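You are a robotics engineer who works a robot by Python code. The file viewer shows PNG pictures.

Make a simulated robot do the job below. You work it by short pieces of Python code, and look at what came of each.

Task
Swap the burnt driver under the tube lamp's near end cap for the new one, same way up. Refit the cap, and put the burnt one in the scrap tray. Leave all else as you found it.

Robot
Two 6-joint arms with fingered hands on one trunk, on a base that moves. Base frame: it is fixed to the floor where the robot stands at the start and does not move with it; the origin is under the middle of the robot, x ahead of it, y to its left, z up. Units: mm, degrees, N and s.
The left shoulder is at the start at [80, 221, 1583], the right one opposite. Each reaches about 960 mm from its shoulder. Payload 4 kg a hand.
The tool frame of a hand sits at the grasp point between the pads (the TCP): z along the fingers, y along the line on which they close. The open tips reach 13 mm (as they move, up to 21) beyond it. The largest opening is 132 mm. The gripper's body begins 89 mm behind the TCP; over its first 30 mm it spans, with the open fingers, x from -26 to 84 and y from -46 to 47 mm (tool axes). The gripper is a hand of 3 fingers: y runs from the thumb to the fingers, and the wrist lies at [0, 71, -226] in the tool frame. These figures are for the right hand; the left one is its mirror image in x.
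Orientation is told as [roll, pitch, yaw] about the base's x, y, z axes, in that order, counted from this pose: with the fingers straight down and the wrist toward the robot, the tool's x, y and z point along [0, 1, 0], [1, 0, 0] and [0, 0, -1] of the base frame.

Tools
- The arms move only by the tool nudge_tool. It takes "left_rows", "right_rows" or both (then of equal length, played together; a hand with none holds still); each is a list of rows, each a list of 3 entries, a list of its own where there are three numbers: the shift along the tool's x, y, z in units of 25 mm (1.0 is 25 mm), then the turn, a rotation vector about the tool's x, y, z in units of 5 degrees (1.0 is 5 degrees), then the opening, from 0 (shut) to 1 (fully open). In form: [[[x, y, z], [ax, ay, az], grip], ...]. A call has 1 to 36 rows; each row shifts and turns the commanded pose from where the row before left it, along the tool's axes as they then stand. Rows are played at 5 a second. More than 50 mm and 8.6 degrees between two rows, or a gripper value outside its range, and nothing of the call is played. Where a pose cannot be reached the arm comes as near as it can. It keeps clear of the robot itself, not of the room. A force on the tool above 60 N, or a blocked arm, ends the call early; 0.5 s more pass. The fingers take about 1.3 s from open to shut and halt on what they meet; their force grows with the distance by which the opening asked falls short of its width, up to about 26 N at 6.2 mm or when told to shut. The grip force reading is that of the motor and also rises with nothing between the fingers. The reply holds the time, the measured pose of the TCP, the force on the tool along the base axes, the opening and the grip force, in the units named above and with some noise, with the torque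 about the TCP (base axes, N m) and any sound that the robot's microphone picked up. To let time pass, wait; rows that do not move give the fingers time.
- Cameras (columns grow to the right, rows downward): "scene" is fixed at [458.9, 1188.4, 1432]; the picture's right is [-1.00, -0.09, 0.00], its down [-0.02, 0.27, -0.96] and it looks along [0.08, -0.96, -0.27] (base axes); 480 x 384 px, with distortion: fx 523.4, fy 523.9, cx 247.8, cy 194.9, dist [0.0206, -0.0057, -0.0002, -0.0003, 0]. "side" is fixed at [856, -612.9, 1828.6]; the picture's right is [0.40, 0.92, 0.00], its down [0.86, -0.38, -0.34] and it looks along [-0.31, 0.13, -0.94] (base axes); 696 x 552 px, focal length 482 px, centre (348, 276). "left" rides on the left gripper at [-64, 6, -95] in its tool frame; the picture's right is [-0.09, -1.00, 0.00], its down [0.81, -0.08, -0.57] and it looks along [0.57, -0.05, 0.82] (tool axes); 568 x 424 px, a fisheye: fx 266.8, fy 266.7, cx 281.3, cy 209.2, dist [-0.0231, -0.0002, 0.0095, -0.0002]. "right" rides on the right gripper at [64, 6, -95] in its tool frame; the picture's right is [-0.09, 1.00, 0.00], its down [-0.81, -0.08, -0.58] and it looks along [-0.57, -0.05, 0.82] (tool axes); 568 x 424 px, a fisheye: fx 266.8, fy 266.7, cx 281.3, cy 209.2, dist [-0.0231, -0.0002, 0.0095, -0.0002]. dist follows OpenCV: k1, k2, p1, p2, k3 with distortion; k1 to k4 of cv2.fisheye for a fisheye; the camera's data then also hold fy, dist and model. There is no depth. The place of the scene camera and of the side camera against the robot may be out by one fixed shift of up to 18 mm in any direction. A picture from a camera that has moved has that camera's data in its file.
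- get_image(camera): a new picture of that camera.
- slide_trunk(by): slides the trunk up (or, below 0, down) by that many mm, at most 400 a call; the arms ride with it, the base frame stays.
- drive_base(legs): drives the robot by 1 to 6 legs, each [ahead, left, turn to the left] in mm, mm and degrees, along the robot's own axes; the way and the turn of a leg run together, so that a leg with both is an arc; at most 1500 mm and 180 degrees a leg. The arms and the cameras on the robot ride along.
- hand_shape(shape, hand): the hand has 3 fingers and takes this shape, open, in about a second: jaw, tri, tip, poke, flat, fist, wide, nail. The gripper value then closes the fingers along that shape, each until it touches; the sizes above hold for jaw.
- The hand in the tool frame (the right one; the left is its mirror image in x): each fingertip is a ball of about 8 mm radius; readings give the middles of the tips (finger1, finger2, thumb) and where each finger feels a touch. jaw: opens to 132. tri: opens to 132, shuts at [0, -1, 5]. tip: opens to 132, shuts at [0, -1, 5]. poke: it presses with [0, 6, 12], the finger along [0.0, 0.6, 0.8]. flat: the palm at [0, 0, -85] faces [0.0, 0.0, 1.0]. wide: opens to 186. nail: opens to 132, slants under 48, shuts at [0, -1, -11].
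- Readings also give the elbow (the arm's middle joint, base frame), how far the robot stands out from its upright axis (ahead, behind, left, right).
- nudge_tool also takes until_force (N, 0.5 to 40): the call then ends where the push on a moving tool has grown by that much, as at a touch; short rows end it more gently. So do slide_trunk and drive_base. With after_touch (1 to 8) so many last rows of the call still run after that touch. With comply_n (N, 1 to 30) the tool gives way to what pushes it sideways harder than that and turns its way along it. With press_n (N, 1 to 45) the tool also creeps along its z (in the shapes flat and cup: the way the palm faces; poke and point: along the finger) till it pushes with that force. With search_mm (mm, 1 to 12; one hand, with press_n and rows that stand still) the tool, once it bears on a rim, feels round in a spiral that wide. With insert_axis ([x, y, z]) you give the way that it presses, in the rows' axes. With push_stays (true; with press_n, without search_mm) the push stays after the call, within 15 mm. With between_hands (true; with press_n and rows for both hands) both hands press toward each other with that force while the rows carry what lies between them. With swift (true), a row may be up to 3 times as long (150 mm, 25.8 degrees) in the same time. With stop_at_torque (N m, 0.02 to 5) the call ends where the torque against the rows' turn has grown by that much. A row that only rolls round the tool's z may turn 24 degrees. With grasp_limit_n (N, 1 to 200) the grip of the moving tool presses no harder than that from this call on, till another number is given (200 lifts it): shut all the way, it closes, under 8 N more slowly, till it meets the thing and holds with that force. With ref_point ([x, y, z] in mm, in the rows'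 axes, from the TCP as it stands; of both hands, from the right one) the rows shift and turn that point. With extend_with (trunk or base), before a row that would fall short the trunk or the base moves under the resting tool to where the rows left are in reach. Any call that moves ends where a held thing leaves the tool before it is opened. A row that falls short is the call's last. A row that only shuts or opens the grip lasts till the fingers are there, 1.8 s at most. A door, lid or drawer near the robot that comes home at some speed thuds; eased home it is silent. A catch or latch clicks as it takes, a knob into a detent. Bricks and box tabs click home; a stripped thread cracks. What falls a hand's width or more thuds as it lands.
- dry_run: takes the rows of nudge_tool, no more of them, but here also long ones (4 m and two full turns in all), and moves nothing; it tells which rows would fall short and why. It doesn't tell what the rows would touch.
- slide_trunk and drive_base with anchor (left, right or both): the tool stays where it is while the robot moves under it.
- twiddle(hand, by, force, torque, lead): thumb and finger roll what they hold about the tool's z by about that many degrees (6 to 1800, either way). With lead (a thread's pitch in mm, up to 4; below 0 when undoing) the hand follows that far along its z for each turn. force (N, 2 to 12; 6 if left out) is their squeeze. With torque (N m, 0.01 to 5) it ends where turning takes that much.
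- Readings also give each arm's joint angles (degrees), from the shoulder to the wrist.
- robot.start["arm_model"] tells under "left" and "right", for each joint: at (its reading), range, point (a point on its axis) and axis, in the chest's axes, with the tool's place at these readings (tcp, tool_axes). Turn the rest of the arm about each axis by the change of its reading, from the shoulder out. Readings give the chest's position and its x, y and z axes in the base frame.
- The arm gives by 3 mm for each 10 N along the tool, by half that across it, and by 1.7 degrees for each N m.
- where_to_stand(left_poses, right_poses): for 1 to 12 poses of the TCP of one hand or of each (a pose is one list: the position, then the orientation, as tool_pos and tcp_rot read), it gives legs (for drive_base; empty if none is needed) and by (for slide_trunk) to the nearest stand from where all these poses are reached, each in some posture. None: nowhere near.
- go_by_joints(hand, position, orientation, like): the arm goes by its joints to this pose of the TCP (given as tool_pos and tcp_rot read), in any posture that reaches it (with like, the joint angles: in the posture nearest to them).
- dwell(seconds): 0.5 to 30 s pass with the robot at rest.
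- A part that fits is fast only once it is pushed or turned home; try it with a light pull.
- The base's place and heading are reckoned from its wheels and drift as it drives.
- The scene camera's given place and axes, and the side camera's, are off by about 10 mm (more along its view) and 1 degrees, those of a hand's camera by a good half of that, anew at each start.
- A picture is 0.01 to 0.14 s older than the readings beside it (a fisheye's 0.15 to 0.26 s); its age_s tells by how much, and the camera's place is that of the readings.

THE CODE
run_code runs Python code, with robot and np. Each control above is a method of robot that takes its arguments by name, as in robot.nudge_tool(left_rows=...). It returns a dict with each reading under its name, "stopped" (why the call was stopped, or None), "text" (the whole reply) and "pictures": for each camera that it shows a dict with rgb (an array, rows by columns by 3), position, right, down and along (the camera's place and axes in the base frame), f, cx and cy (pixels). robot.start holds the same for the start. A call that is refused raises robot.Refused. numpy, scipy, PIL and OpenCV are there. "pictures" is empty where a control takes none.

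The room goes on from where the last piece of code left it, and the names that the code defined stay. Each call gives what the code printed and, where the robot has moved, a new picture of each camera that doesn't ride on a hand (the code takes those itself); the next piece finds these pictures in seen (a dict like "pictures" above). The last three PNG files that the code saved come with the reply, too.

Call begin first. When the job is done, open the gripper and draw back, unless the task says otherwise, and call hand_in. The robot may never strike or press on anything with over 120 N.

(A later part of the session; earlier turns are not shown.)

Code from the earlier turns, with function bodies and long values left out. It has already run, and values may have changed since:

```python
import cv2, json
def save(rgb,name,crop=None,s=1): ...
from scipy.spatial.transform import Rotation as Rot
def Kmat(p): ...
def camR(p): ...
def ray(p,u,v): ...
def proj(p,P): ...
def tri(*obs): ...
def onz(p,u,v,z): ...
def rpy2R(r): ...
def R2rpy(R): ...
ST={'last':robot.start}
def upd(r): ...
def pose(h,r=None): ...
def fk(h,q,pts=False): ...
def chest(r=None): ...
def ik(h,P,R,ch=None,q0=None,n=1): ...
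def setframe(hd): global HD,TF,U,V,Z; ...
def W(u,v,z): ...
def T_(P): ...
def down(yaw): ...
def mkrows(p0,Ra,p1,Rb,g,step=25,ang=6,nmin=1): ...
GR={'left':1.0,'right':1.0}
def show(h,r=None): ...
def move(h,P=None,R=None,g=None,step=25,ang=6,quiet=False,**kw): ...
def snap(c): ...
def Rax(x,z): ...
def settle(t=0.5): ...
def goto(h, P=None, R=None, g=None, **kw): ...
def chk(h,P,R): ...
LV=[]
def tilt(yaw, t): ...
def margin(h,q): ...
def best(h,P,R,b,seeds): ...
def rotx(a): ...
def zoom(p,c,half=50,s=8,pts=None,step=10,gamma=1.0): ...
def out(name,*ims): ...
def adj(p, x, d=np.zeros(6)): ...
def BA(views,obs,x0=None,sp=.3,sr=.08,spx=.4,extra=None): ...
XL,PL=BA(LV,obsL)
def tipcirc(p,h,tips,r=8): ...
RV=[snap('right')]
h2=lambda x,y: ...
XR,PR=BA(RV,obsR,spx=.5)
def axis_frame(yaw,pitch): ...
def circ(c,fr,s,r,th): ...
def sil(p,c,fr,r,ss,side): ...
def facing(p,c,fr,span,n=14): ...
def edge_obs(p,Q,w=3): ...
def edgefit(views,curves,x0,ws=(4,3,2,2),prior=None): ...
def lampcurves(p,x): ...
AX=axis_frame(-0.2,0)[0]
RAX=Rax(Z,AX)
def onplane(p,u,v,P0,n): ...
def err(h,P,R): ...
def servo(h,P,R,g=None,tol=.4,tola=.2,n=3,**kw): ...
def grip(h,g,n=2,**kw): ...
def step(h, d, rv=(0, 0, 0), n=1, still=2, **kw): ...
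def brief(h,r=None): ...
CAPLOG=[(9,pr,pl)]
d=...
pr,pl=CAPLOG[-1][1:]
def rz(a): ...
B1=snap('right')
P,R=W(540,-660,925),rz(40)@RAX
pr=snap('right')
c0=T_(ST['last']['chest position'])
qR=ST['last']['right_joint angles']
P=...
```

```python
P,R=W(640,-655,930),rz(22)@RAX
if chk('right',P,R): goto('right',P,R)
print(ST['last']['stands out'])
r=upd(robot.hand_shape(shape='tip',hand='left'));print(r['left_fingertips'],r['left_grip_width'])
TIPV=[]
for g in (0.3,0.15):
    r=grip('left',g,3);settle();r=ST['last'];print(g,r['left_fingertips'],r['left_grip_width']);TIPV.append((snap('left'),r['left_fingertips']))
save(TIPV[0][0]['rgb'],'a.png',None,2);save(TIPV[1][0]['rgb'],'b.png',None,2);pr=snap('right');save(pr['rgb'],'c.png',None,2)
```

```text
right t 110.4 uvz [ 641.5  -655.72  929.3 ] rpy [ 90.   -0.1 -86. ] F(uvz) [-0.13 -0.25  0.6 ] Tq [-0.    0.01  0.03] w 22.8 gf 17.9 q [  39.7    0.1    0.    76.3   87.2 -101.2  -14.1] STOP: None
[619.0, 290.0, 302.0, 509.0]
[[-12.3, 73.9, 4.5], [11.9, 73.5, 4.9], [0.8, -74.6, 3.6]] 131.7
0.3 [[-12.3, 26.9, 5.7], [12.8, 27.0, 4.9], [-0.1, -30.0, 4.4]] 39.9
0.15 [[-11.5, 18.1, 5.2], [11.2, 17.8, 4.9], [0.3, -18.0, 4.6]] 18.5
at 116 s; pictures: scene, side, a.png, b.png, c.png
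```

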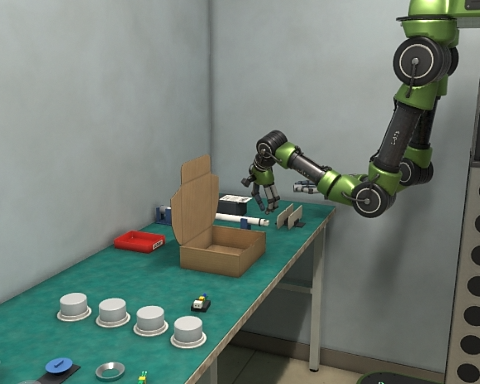

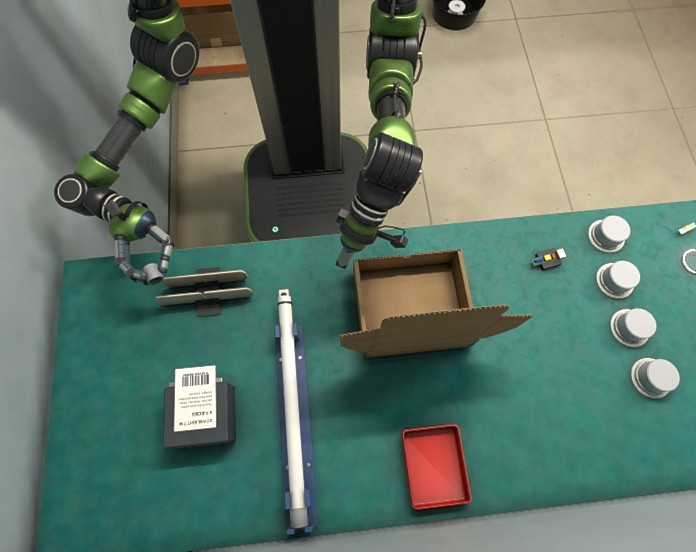

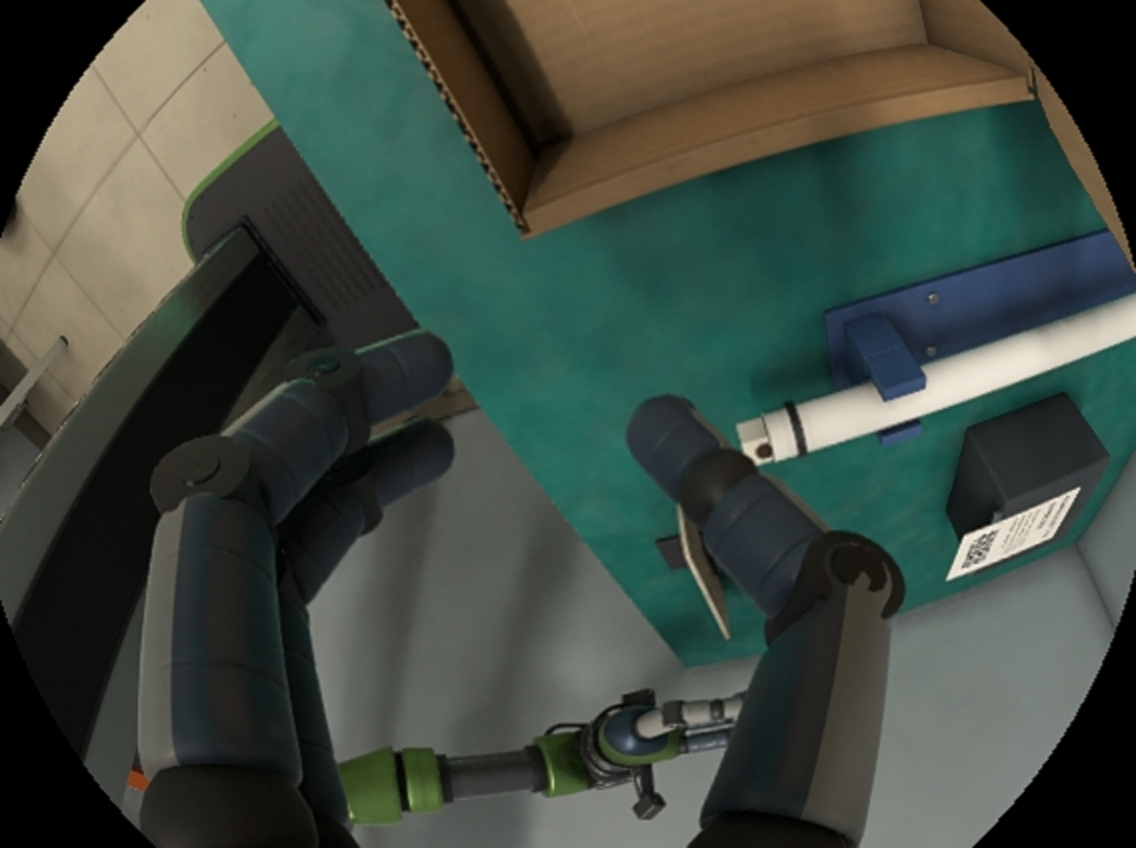

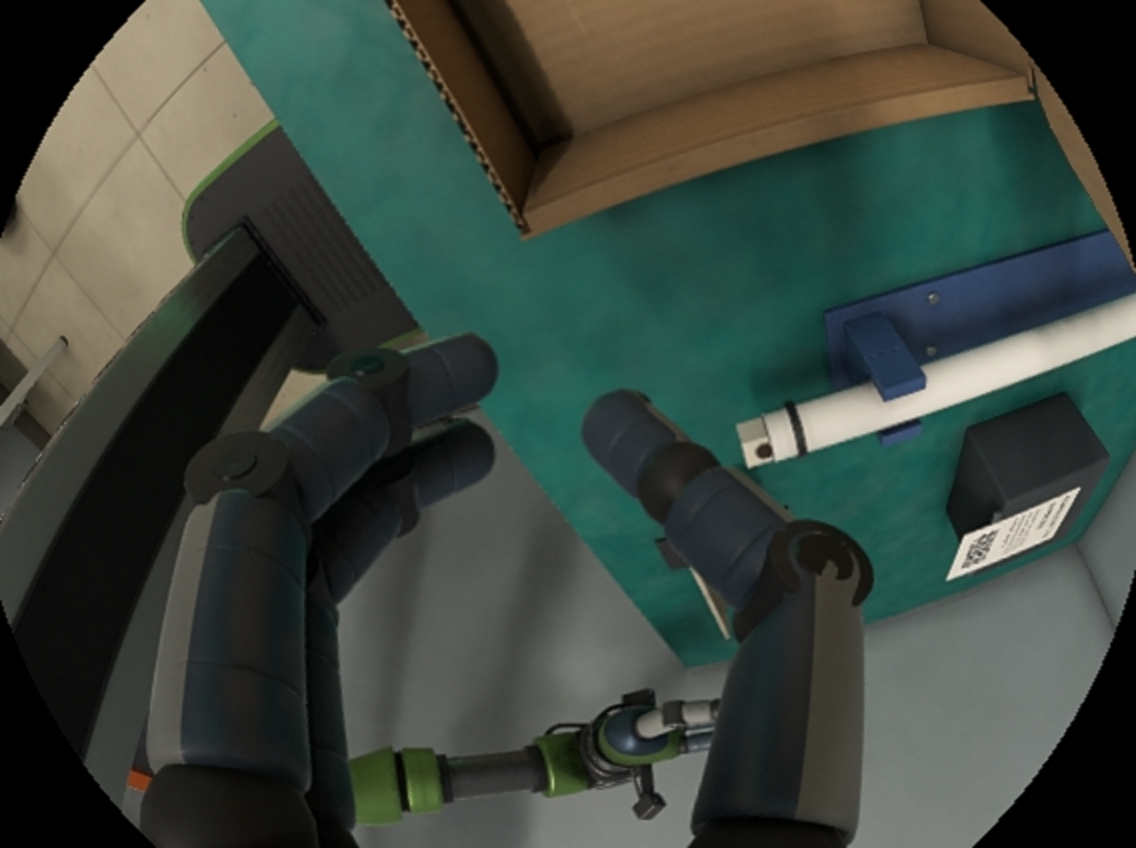

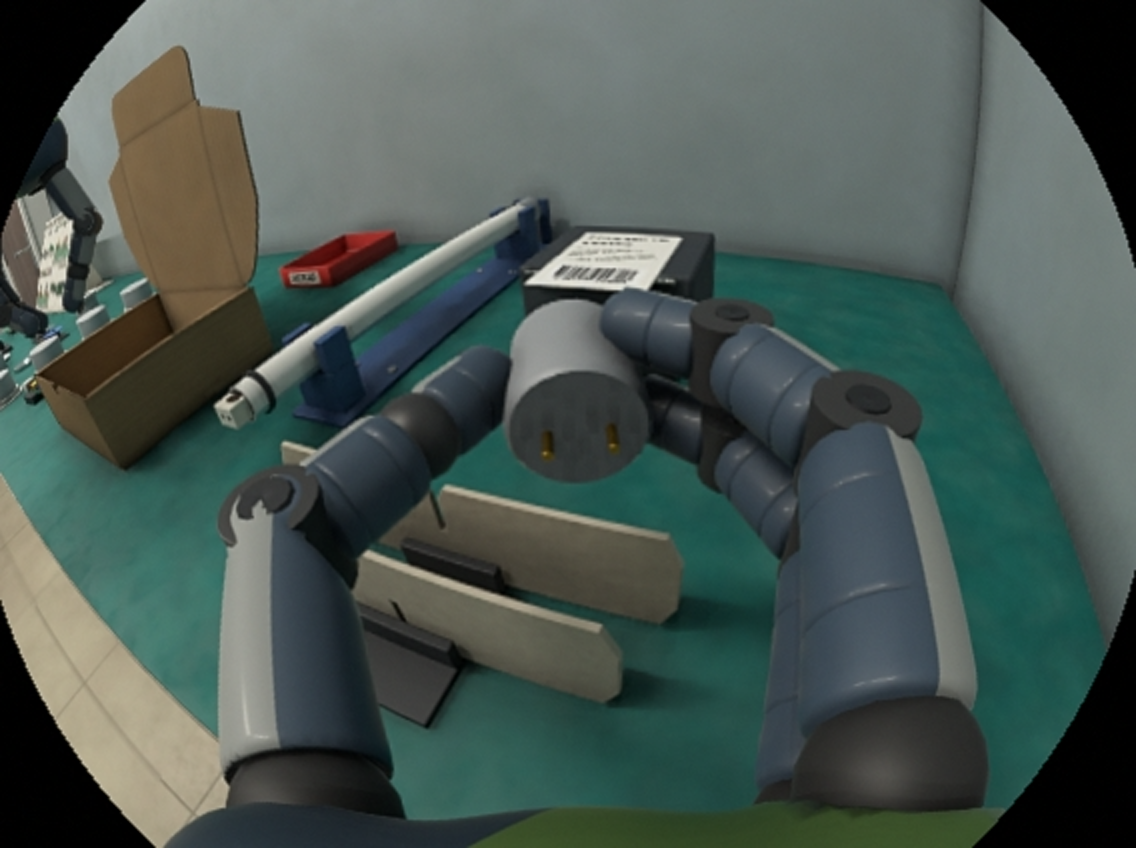

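```python
LAX=Rax(-Z,AX)
print(np.degrees(Rot.from_matrix(LAX.T@tilt(90,90)).magnitude()))
for t in (90,80,70,50,30):
  for P in (W(685,-412,851),W(600,-412,851),W(600,-380,950)):
    print(t,T_(P),[q.round(0).tolist() for q in ik('left',P,tilt(90,t),n=6)])
```

```text
0.2000000000000053
90 [ 685. -412.  851.] [[-37.0, 5.0, 0.0, 55.0, -6.0, 30.0, 95.0]]
90 [ 600. -412.  851.] [[-47.0, -5.0, 0.0, 67.0, 16.0, 29.0, 76.0]]
90 [ 600. -380.  950.] [[-43.0, -15.0, 0.0, 95.0, 15.0, 11.0, 75.0]]
80 [ 685. -412.  851.] [[-37.0, 2.0, 0.0, 67.0, -15.0, 14.0, 110.0], [-36.0, 2.0, 0.0, 67.0, 164.0, -14.0, -68.0]]
80 [ 600. -412.  851.] [[-47.0, -8.0, 0.0, 78.0, 27.0, 14.0, 71.0]]
80 [ 600. -380.  950.] [[-42.0, -16.0, 0.0, 102.0, -29.0, -4.0, 126.0], [-42.0, -16.0, 0.0, 102.0, 151.0, 4.0, -55.0]]
70 [ 685. -412.  851.] [[-36.0, 0.0, 0.0, 76.0, 77.0, -6.0, 25.0]]
70 [ 600. -412.  851.] [[-45.0, -10.0, 0.0, 86.0, -68.0, -4.0, 172.0], [-45.0, -10.0, 0.0, 86.0, 112.0, 4.0, -8.0]]
70 [ 600. -380.  950.] [[-41.0, -16.0, 0.0, 108.0, 3.0, -18.0, 100.0]]
50 [ 685. -412.  851.] [[-32.0, 3.0, 0.0, 85.0, 26.0, -30.0, 88.0]]
50 [ 600. -412.  851.] [[-40.0, -8.0, 0.0, 96.0, 13.0, -28.0, 104.0]]
50 [ 600. -380.  950.] [[-36.0, -11.0, 0.0, 115.0, 14.0, -45.0, 103.0]]
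30 [ 685. -412.  851.] [[-28.0, 10.0, 0.0, 84.0, 28.0, -54.0, 99.0], [-28.0, 10.0, 0.0, 84.0, -152.0, 54.0, -81.0]]
30 [ 600. -412.  851.] [[-34.0, -1.0, 0.0, 97.0, 23.0, -53.0, 107.0], [-34.0, -1.0, 0.0, 97.0, -157.0, 53.0, -73.0]]
30 [ 600. -380.  950.] [[-30.0, -2.0, 0.0, 115.0, 23.0, -70.0, 110.0], [-30.0, -2.0, 0.0, 115.0, -157.0, 70.0, -70.0]]
at 116 s; pictures: none, as the robot has not moved
```

```python
def gj(h,P,R,q0):
    q,e=ik(h,P,R,q0=q0);assert e<1,(q,e)
    r=upd(robot.go_by_joints(hand=h,position=np.array(P).tolist(),orientation=R2rpy(R).tolist(),like=q.tolist()));settle();show(h);return r
GR['left']=0.3
P,R=W(590,-385,940),tilt(90,30)
if chk('left',P,R):
    goto('left',P,R)
    gj('left',W(600,-412,890),LAX,[-47,-8,0,78,16,22,76])
    L1=snap('left')
    goto('left',W(640,-412,855),LAX,step=10);L2=snap('left')
    save(L2['rgb'],'a.png',None,2)
    c=W(685,-412,851);out('b.png',zoom(L1,proj(adj(L1,XL),c),40,8),zoom(L2,proj(adj(L2,XL),c),40,8))
```

```text
left t 119.7 uvz [ 590.43 -383.94  939.3 ] rpy [-30.3  -0.1  72.5] F(uvz) [ 0.69 -0.2  -0.2 ] Tq [-0.01 -0.01  0.  ] w 38.5 gf 0.1 q [-31.8  -3.6   0.  114.9  21.4 -67.4 110.6] STOP: None
left t 122.9 uvz [ 600.49 -414.01  889.5 ] rpy [-89.9  -0.2  72.2] F(uvz) [-0.41 -0.03 -0.1 ] Tq [-0.03  0.    0.  ] w 38.5 gf 0.1 q [-47.2  -9.    0.   78.5  20.2  21.6  71. ] STOP: None
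left t 125.0 uvz [ 638.03 -409.97  856.2 ] rpy [-90.1   0.1  72.1] F(uvz) [-0.97 -1.25 -0.3 ] Tq [-0.   -0.02  0.03] w 38.5 gf 0.0 q [-41.7  -1.7   0.   64.4   3.9  27.7  86.6] STOP: None
at 125 s; pictures: scene, side, a.png, b.png
```

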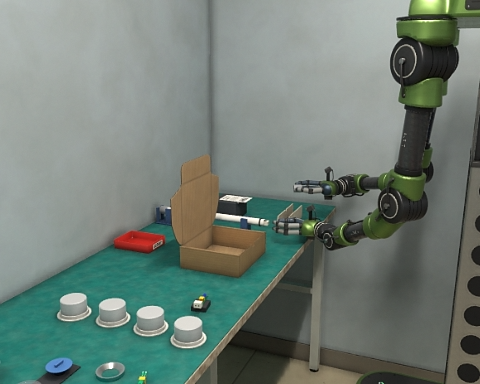

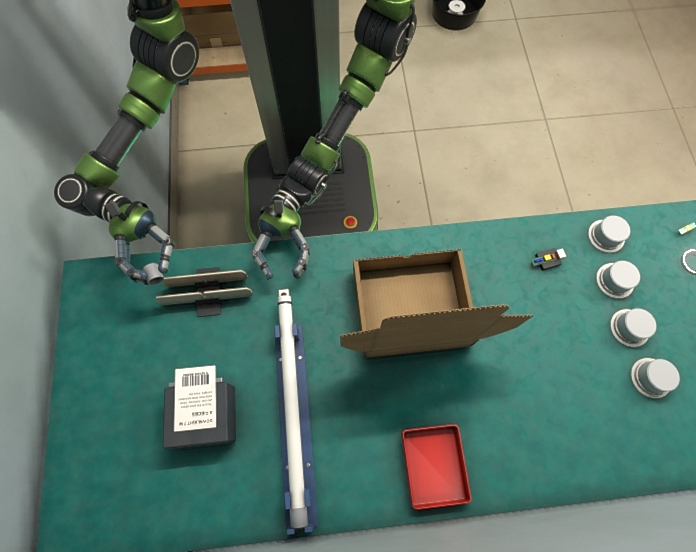

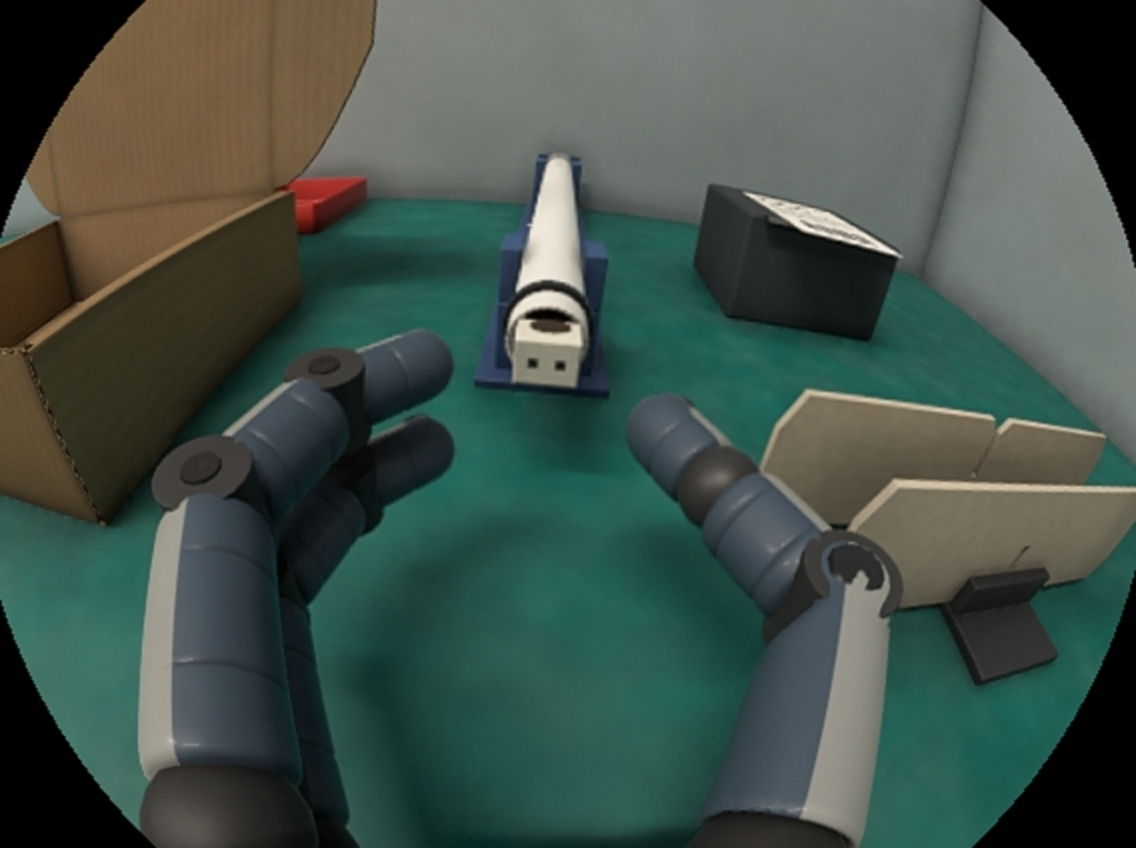

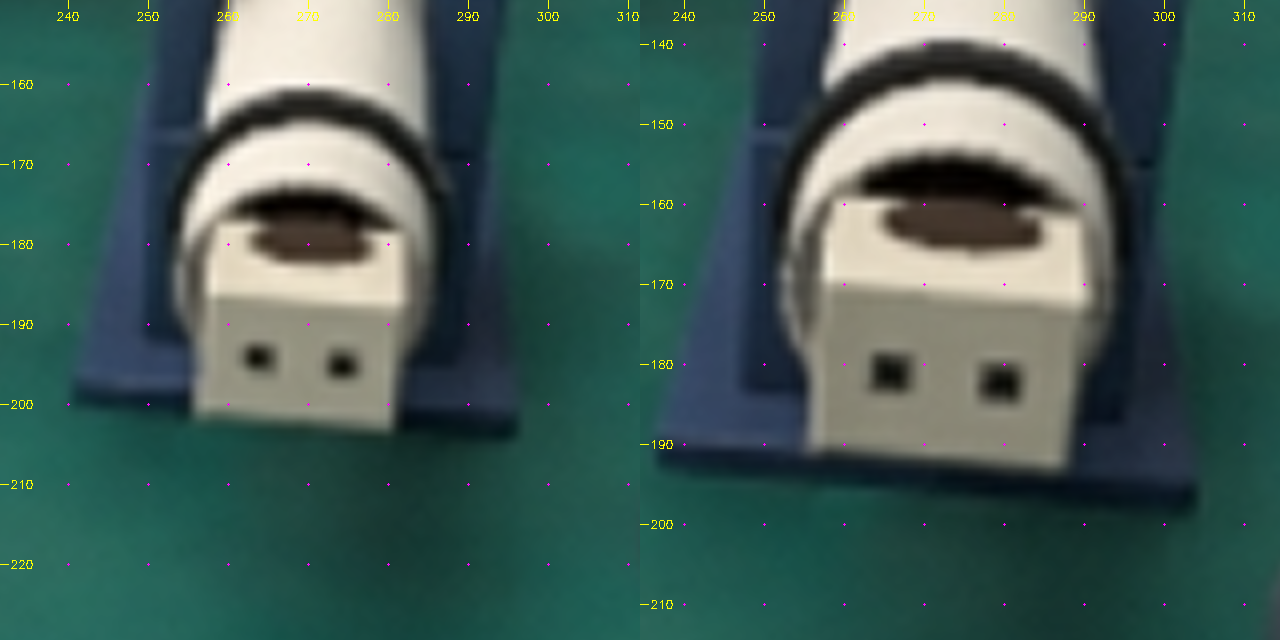

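```python
def shift(a,b,box):
    x0,y0,x1,y1=box;A=cv2.cvtColor(a['rgb'],cv2.COLOR_RGB2GRAY).astype(np.float32)[y0:y1,x0:x1];B=cv2.cvtColor(b['rgb'],cv2.COLOR_RGB2GRAY).astype(np.float32)[y0:y1,x0:x1]
    M=np.eye(2,3,dtype=np.float32);_,M=cv2.findTransformECC(A,B,M,cv2.MOTION_TRANSLATION,(3,100,1e-5),None,3);return M[:,2]
c=W(680,-412,851)
for i in range(8):
    if i<5: grip('left',GR['left'],2)
    settle()
    p=snap('left');print(T_(p['tcp'][0]),ST['last']['left_tcp_rot'],'pred',proj(p,c)-proj(L2,c),'seen',shift(L2,p,(245,135,305,200)))
```

```text
[ 637.9 -409.9  856.2] [-90.1, 0.0, 72.1] pred [ 0.07 -0.18] seen [ 0.08 -0.25]
[ 637.93 -410.    856.2 ] [-90.1, 0.0, 72.1] pred [-0.04 -0.09] seen [ 0.02 -0.18]
[ 637.93 -410.    856.2 ] [-90.1, 0.0, 72.1] pred [-0.04 -0.09] seen [ 0.04 -0.2 ]
[ 637.9 -409.9  856.2] [-90.1, 0.0, 72.1] pred [-0.04 -0.09] seen [ 0.06 -0.2 ]
[ 637.9 -409.9  856.2] [-90.1, 0.0, 72.1] pred [-0.04 -0.09] seen [ 0.06 -0.2 ]
[ 637.9 -409.9  856.2] [-90.1, 0.0, 72.1] pred [ 0.13 -0.1 ] seen [ 0.09 -0.21]
[ 637.93 -410.    856.2 ] [-90.1, 0.0, 72.1] pred [-0.04 -0.09] seen [ 0.05 -0.18]
[ 637.9 -409.9  856.2] [-90.1, 0.0, 72.1] pred [-0.04 -0.1 ] seen [ 0.02 -0.2 ]
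at 132 s; pictures: scene, side
```

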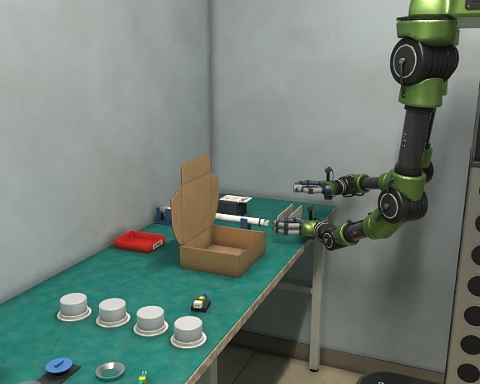

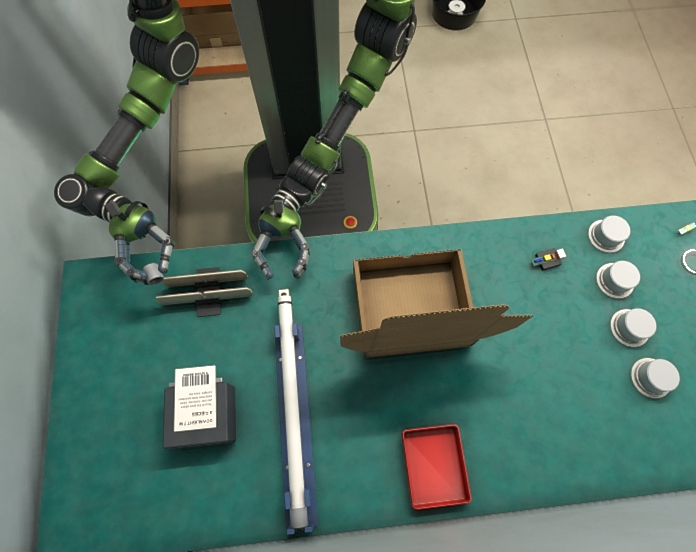

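```python
cum=np.zeros(3);p0=snap('left')
for d in [(0,-.5,0),(0,-.5,0),(0,-.5,0),(0,0,-1),(0,0,-1),(0,0,-1),(1,0,0),(1,0,0)]:
    step('left',W(*d));cum+=W(*d);settle();p=snap('left')
    print('cmd',T_(cum),'read',T_(p['tcp'][0]-p0['tcp'][0]),ST['last']['left_tcp_rot'],'pred read',proj(p,c)-proj(p0,c),'pred cmd',proj(p0,c-cum)-proj(p0,c),'seen',shift(p0,p,(250,165,295,197)))
```

```text
cmd [ 0.  -0.5  0. ] read [0. 0. 0.] [-90.1, 0.0, 72.1] pred read [-0.    0.01] pred cmd [-0.88 -0.07] seen [0.03 0.02]
cmd [ 0. -1.  0.] read [ 1.2  -2.45 -1.7 ] [-90.1, 0.0, 72.1] pred read [ 0.54 -1.47] pred cmd [-1.76 -0.14] seen [-1.86 -1.22]
cmd [ 0.  -1.5  0. ] read [ 1.2  -2.45 -1.7 ] [-90.1, 0.0, 72.1] pred read [ 0.54 -1.48] pred cmd [-2.64 -0.22] seen [-1.76 -1.26]
cmd [ 0.  -1.5 -1. ] read [ 1.2  -2.45 -1.7 ] [-90.1, 0.0, 72.1] pred read [ 0.54 -1.48] pred cmd [-2.48 -1.79] seen [-1.75 -1.22]
cmd [ 0.  -1.5 -2. ] read [ 0.77 -1.43 -3.2 ] [-90.1, 0.0, 72.1] pred read [ 1.94 -4.19] pred cmd [-2.32 -3.37] seen [-1.56 -3.27]
cmd [ 0.  -1.5 -3. ] read [ 1.81 -1.42 -3.6 ] [-90.1, 0.0, 72.1] pred read [ 0.02 -4.56] pred cmd [-2.17 -4.96] seen [-1.07 -3.96]
cmd [ 1.  -1.5 -3. ] read [ 2.78 -2.16 -3.7 ] [-90.1, 0.0, 72.1] pred read [-0.52 -5.04] pred cmd [-2.18 -4.19] seen [-1.5 -3.4]
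cmd [ 2.  -1.5 -3. ] read [ 2.05 -2.5  -4.2 ] [-90.1, 0.0, 72.1] pred read [-0.13 -4.14] pred cmd [-2.19 -3.41] seen [-1.18 -2.68]
at 141 s; pictures: scene, side
```

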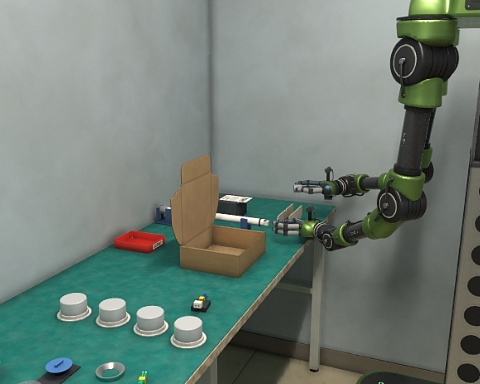

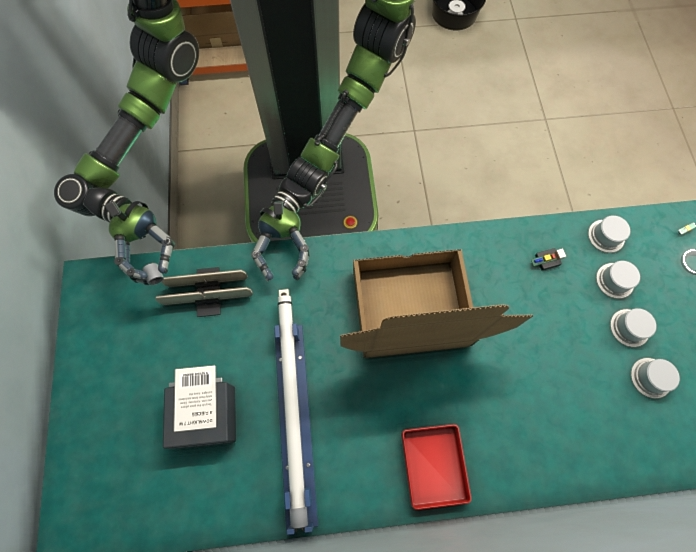

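```python
def seg(a,b,n=6,m=.15): return np.array(a)+np.outer(np.linspace(m,1-m,n),np.array(b)-np.array(a))
SV=adj(TIPV[1][0],XL)
def plugcurves(p,x):
    # x: ring front centre (3), plug face offset s, dv, dz, half w, half h, tube end s
    c=W(*x[:3]);fr=axis_frame(-.2,0);a,b,n=fr;o=[]
    f=c+a*x[3]+b*x[4]+n*x[5];w,h=x[6],x[7]
    TL,TR,BL,BR=f+b*w+n*h,f-b*w+n*h,f+b*w-n*h,f-b*w-n*h
    o+=[seg(TL,TR),seg(TL,BL),seg(TL,TL+a*12)]
    if p.get('side'): o+=[seg(BL,BL+a*12),seg(TR,TR+a*12)]
    else: o+=[seg(BL,BR),seg(TR,BR)]
    o.append(circ(c,fr,0,12.9,facing(p,c,fr,60)));o.append(circ(c,fr,x[9],14.6,facing(p,c,fr,55)))
    o.append(circ(c,fr,x[8],12.9 if p.get('side') else 12.0,facing(p,c,fr,25)+(-.5 if p.get('side') else 0)))
    return o
SV['side']=True
VV=[adj(L1,XL),adj(L2,XL),adj(p,XL),SV]
print(T_(tri((VV[0],257.4,186.5),(VV[1],257.5,170),(SV,372,222))[0]))
XP=edgefit(VV,plugcurves,[707,-412,851,-28,0,0,9.5,7,-14,3.5],ws=(3,2,2,1.5))
out('a.png',*[zoom(v,proj(v,W(690,-412,851)),35,6,np.vstack([proj(v,C) for C in plugcurves(v,XP)])) for v in VV[1:]])
for v in VV: edgefit([v],plugcurves,XP,ws=(2,2),prior=lambda y:(y-XP)*np.array([.5,.5,.5,30,30,30,30,30,30,30]))
```

```text
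[ 679.13 -401.85  856.72]
n 273 med 0.31 x [ 704.74 -410.96  849.3   -26.86    0.16    1.09    9.22    6.69  -12.29    4.56]
n 79 med 0.11 x [ 703.91 -410.06  850.14  -26.86    0.16    1.08    9.23    6.69  -12.29    4.56]
n 81 med 0.13 x [ 704.44 -411.21  849.51  -26.86    0.16    1.08    9.22    6.69  -12.29    4.56]
n 82 med 0.13 x [ 704.63 -410.79  848.69  -26.86    0.16    1.08    9.22    6.69  -12.29    4.56]
n 79 med 0.08 x [ 704.71 -410.87  849.48  -26.86    0.16    1.09    9.22    6.69  -12.29    4.56]
at 141 s; pictures: a.png
```

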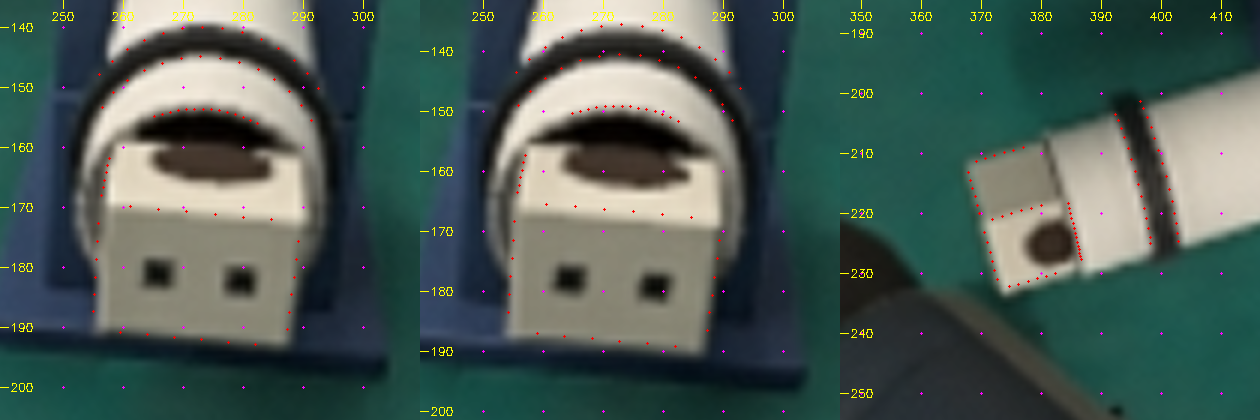

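```python
def mount(ps):
    T=[];Q=[]
    for p in ps:
        P,R=p['tcp'];T.append(R.T@(p['position']-P));Q.append(Rot.from_matrix(R.T@camR(p).T).as_quat())
    return np.mean(T,0),Rot.from_quat(Q).mean().as_matrix(),np.std(T,0)
ML=mount(LV+[L1,L2,p0,p]);MR=mount(RV+[c[1] for c in CAPLOG]);print(ML,MR)
ML=(np.array([-64.,6,-95]),ML[1]);MR=(np.array([64.,6,-95]),MR[1])
def toolcam(p,h):
    P,R=p['tcp'];M=ML if h=='left' else MR
    q=dict(p);q['position']=P+R@M[0];q['right'],q['down'],q['along']=(R@M[1]).T
    return adj(q,XL if h=='left' else XR)
def look(h):
    settle();return toolcam(snap(h),h)
def plugerr(v,w=3):
    x=edgefit([v],plugcurves,XP,ws=(w,2,2),prior=lambda y:(y-XP)*np.array([.7,.7,.7,30,30,30,30,30,30,30]))
    f=W(*x[:3])+AX*x[3]+V*x[4]+Z*x[5];return T_(f-v['tcp'][0]),x
v=look('left');e,x=plugerr(v);print('face - tcp',e)
step('left',W(e[0]-18,e[1]-1.2,e[2]),n=3);v=look('left');e,x=plugerr(v);print('face - tcp',e)
step('left',W(e[0]-0,e[1]-1.2,e[2]),n=4,until_force=4);brief('left');v=look('left');e,x=plugerr(v);print('face - tcp',e)
pr=look('right')
out('a.png',zoom(v,(275,195),(100,70),5),zoom(pr,(118,200),35,8))
```

```text
(array([-62.95,   5.39, -94.05]), array([[-0.09,  0.81,  0.57],
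       [-1.  , -0.08, -0.05],
       [ 0.  , -0.58,  0.82]]), array([0.71, 1.22, 0.85])) (array([ 63.98,   5.94, -95.83]), array([[-0.09, -0.81, -0.57],
       [ 1.  , -0.08, -0.05],
       [ 0.  , -0.58,  0.82]]), array([0.63, 1.17, 0.79]))
n 82 med 0.14 x [ 703.15 -410.98  849.64  -26.86    0.16    1.08    9.22    6.69  -12.29    4.56]
face - tcp [36.34  1.68 -1.27]
n 82 med 0.17 x [ 704.5  -410.94  851.18  -26.86    0.16    1.08    9.22    6.69  -12.29    4.56]
face - tcp [18.48  1.08  0.06]
[ 676.2 -411.6  851.7] F [ 0.2 -0.   0.5] Tq [ 0.    0.   -0.02] w 38.5 None []
n 82 med 0.19 x [ 704.24 -410.29  850.03  -26.86    0.16    1.08    9.22    6.69  -12.29    4.56]
face - tcp [ 1.17  1.57 -0.49]
at 146 s; pictures: scene, side, a.png
```

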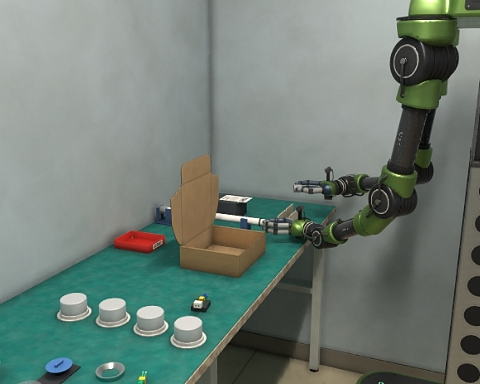

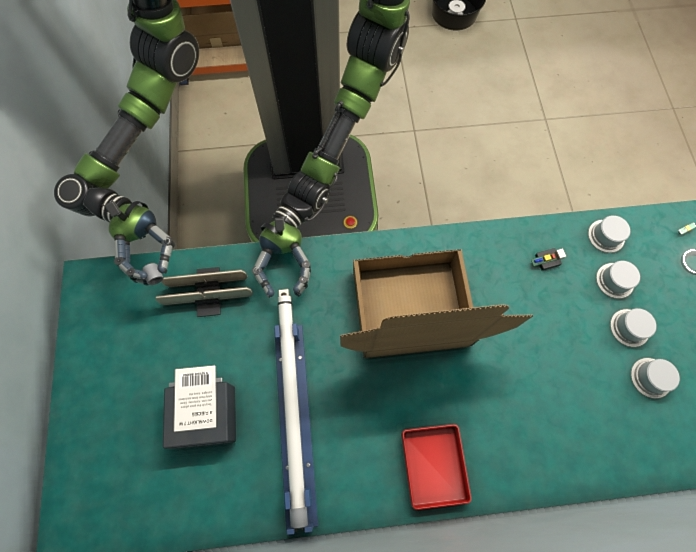

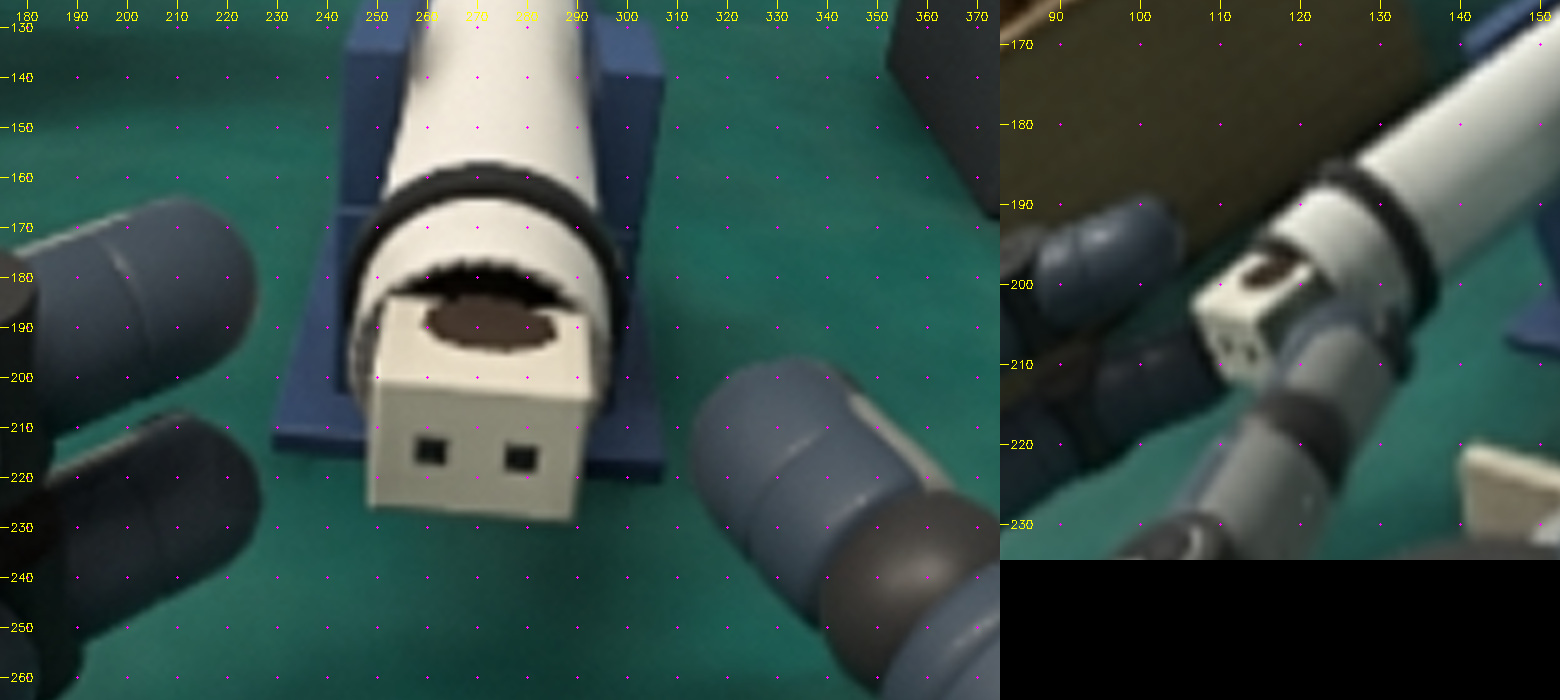

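```python
def touch(h):
    r=ST['last'];print('tips',r[h+'_fingertips'],'touch',r.get(h+'_touch'),'w',r[h+'_grip_width'],'gf',r[h+'_gripper_force'])
step('left',W(1.6,0,0))
grip('left',0,5,grasp_limit_n=8);brief('left');touch('left')
grip('left',0,3,grasp_limit_n=18);v=look('left');brief('left');touch('left')
pr=look('right')
out('a.png',zoom(v,(275,195),(100,70),5),zoom(pr,(118,200),35,8))
```

```text
[ 679.2 -411.8  851.7] F [-0.1  0.  -0.1] Tq [0.   0.02 0.  ] w 14.0 None []
tips [[-11.9, 14.7, 5.2], [11.8, 15.3, 4.1], [0.1, -15.2, 4.3]] touch [[-6.7, 10.3, 4.7], [7.9, 10.2, 4.9], [-0.2, -7.6, 4.0]] w 14.0 gf 8.6
[ 679.2 -412.   851.7] F [ 0.  -0.6  0.5] Tq [-0.   -0.03 -0.01] w 12.2 None []
tips [[-11.1, 8.6, 4.1], [11.5, 15.7, 5.6], [-0.3, -13.5, 2.7]] touch [[-5.8, 9.4, 3.1], [7.7, 12.0, 4.5], [-0.2, -6.8, 3.4]] w 12.2 gf 17.9
at 151 s; pictures: scene, side, a.png
```

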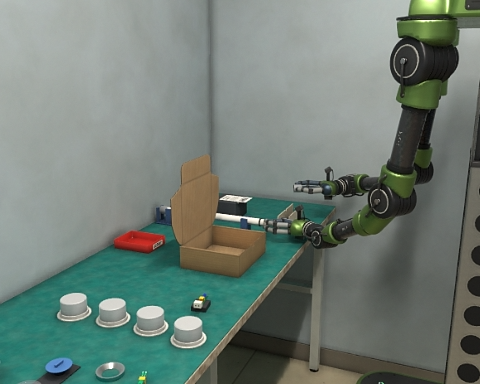

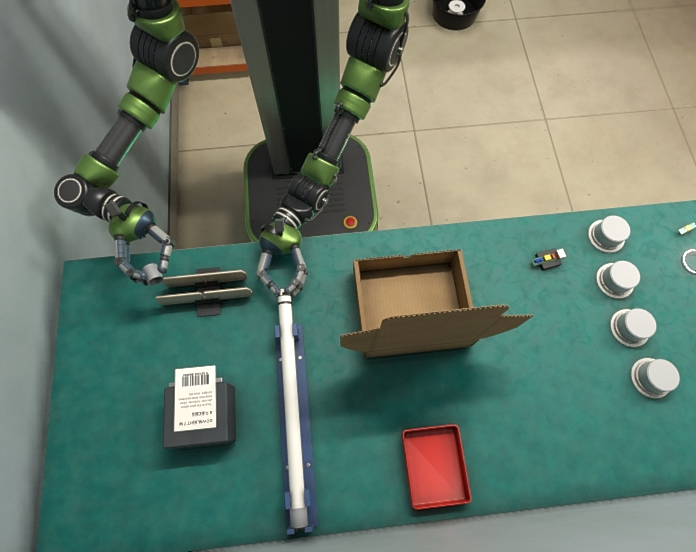

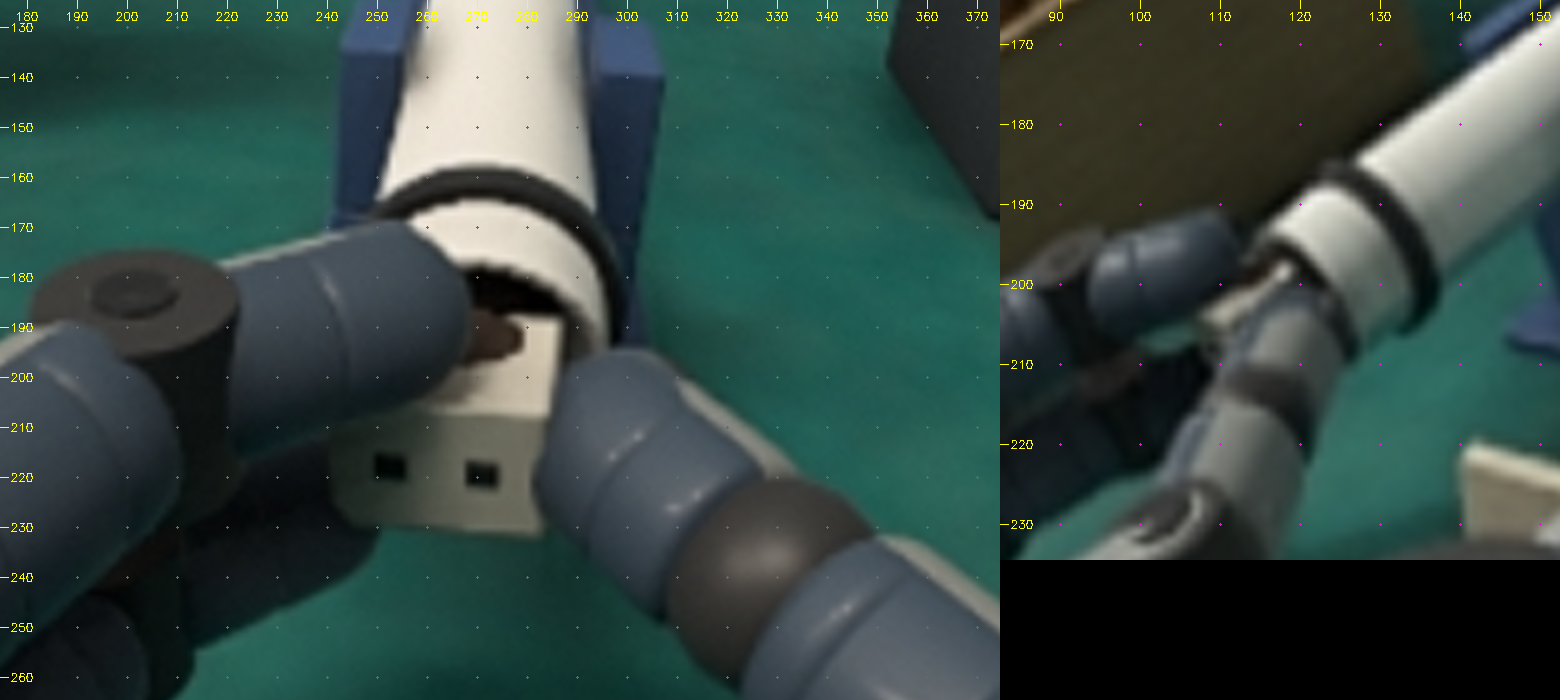

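```python
_upd=upd
SOUNDS=[]
def upd(r):
    for l in r['text'].split('\n'):
        if 'heard' in l: print('   >>',l,'at',r.get('t'));SOUNDS.append((r.get('t'),l))
    return _upd(r)
grip('left',0.17,3);grip('left',0.28,3);v=look('left');brief('left');touch('left')
pr=look('right')
out('a.png',zoom(v,(275,195),(100,70),5),zoom(pr,(118,200),35,8))
```

```text
[ 679.2 -411.8  851.6] F [-0.3 -0.1 -0.2] Tq [ 0.   -0.04  0.01] w 37.4 None []
tips [[-12.0, 26.7, 5.3], [11.5, 27.7, 5.9], [-0.4, -27.1, 4.7]] touch None w 37.4 gf 0.1
at 154 s; pictures: scene, side, a.png
```

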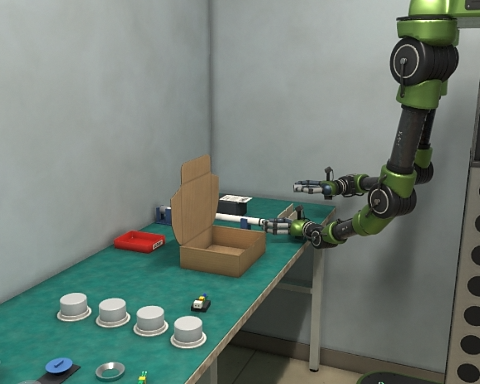

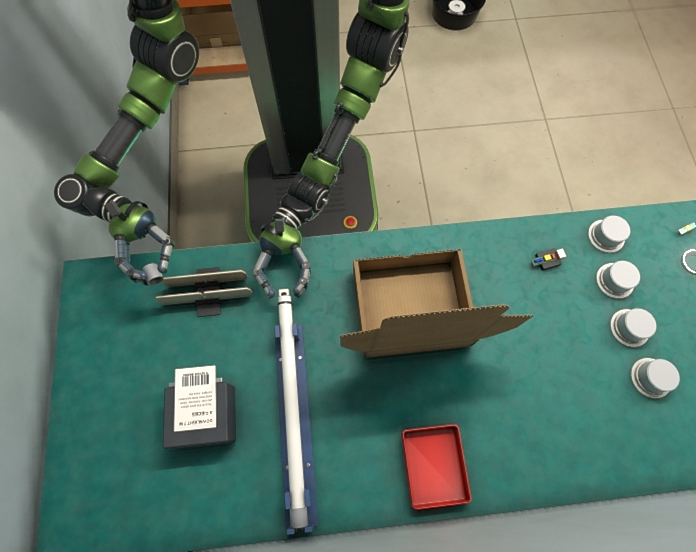

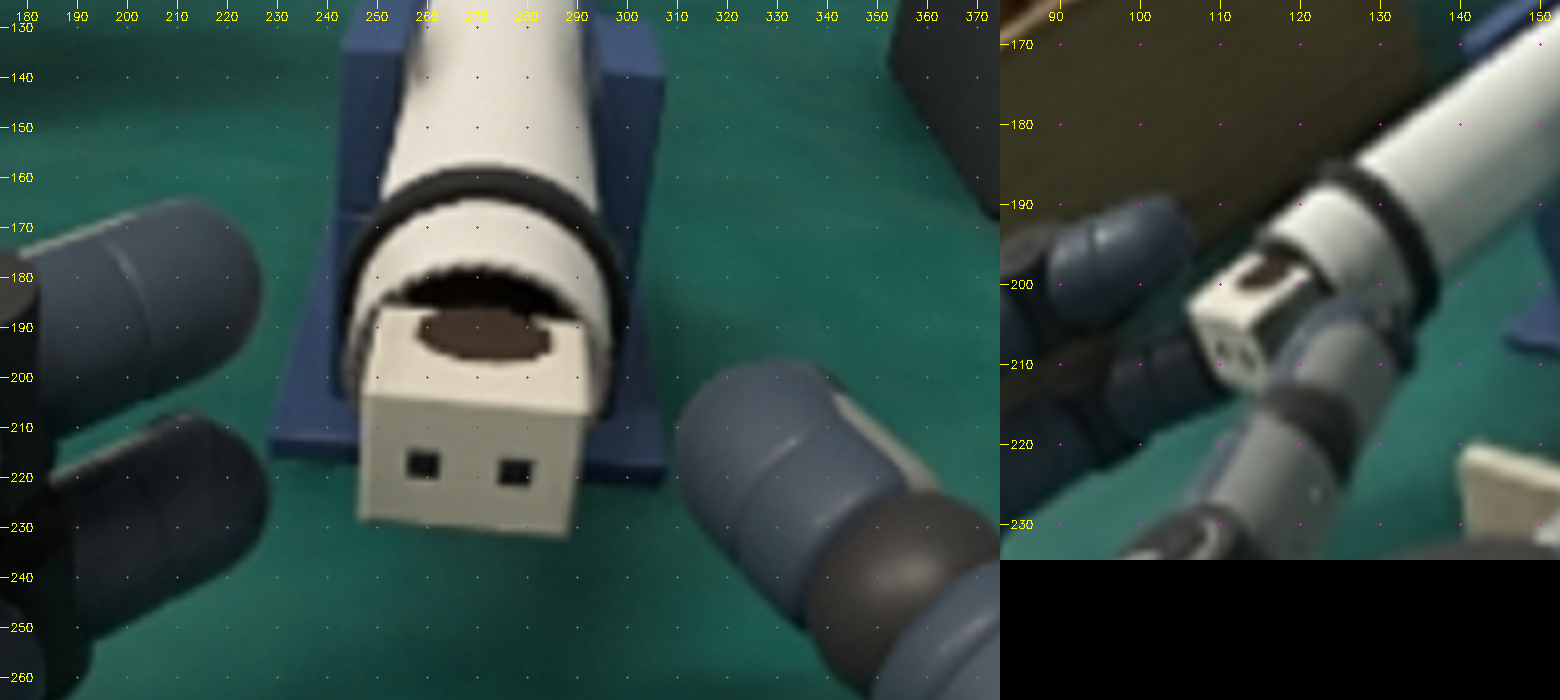

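```python
step('left',W(-.5,0,-1.2))
grip('left',0,6,grasp_limit_n=5);brief('left');touch('left')
for i in range(3):
    step('left',-AX*3,n=2,still=3);F=brief('left');touch('left')
    if np.linalg.norm(F)>6: break
v=look('left');pr=look('right')
out('a.png',zoom(v,(275,195),(100,70),5),zoom(pr,(118,200),35,8))
```

```text
[ 679.7 -410.1  851.3] F [ 0.1  0.  -0. ] Tq [-0.    0.01 -0.02] w 13.5 None []
tips [[-12.0, 13.9, 5.6], [12.1, 13.2, 6.3], [-0.4, -16.9, 4.3]] touch [[-7.6, 8.8, 5.6], [6.7, 8.9, 6.3], [0.2, -9.5, 3.6]] w 13.5 gf 3.8
[ 676.1 -411.1  849.3] F [-0.  -0.1  0.2] Tq [-0.01  0.01  0.  ] w 14.1 None []
tips [[-12.0, 13.9, 5.6], [12.1, 13.2, 6.3], [-0.4, -16.9, 4.3]] touch [[-8.1, 8.8, 5.1], [6.6, 9.3, 5.2], [0.1, -10.2, 3.8]] w 14.1 gf 4.7
[ 672.7 -411.4  850. ] F [-0.1 -0.2 -0.1] Tq [0.   0.02 0.01] w 14.1 None []
tips [[-12.0, 13.9, 5.6], [12.1, 13.2, 6.3], [-0.4, -16.9, 4.3]] touch [[-7.7, 9.0, 5.1], [5.6, 9.6, 5.3], [0.8, -10.0, 4.2]] w 14.1 gf 4.6
[ 670.  -412.3  850.7] F [0.1 0.2 0.1] Tq [0.01 0.   0.01] w 14.1 None []
tips [[-12.0, 13.9, 5.6], [12.1, 13.2, 6.3], [-0.4, -16.9, 4.3]] touch [[-8.5, 8.4, 4.8], [5.9, 9.3, 4.2], [0.0, -10.0, 3.0]] w 14.1 gf 5.4
at 162 s; pictures: scene, side, a.png
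```

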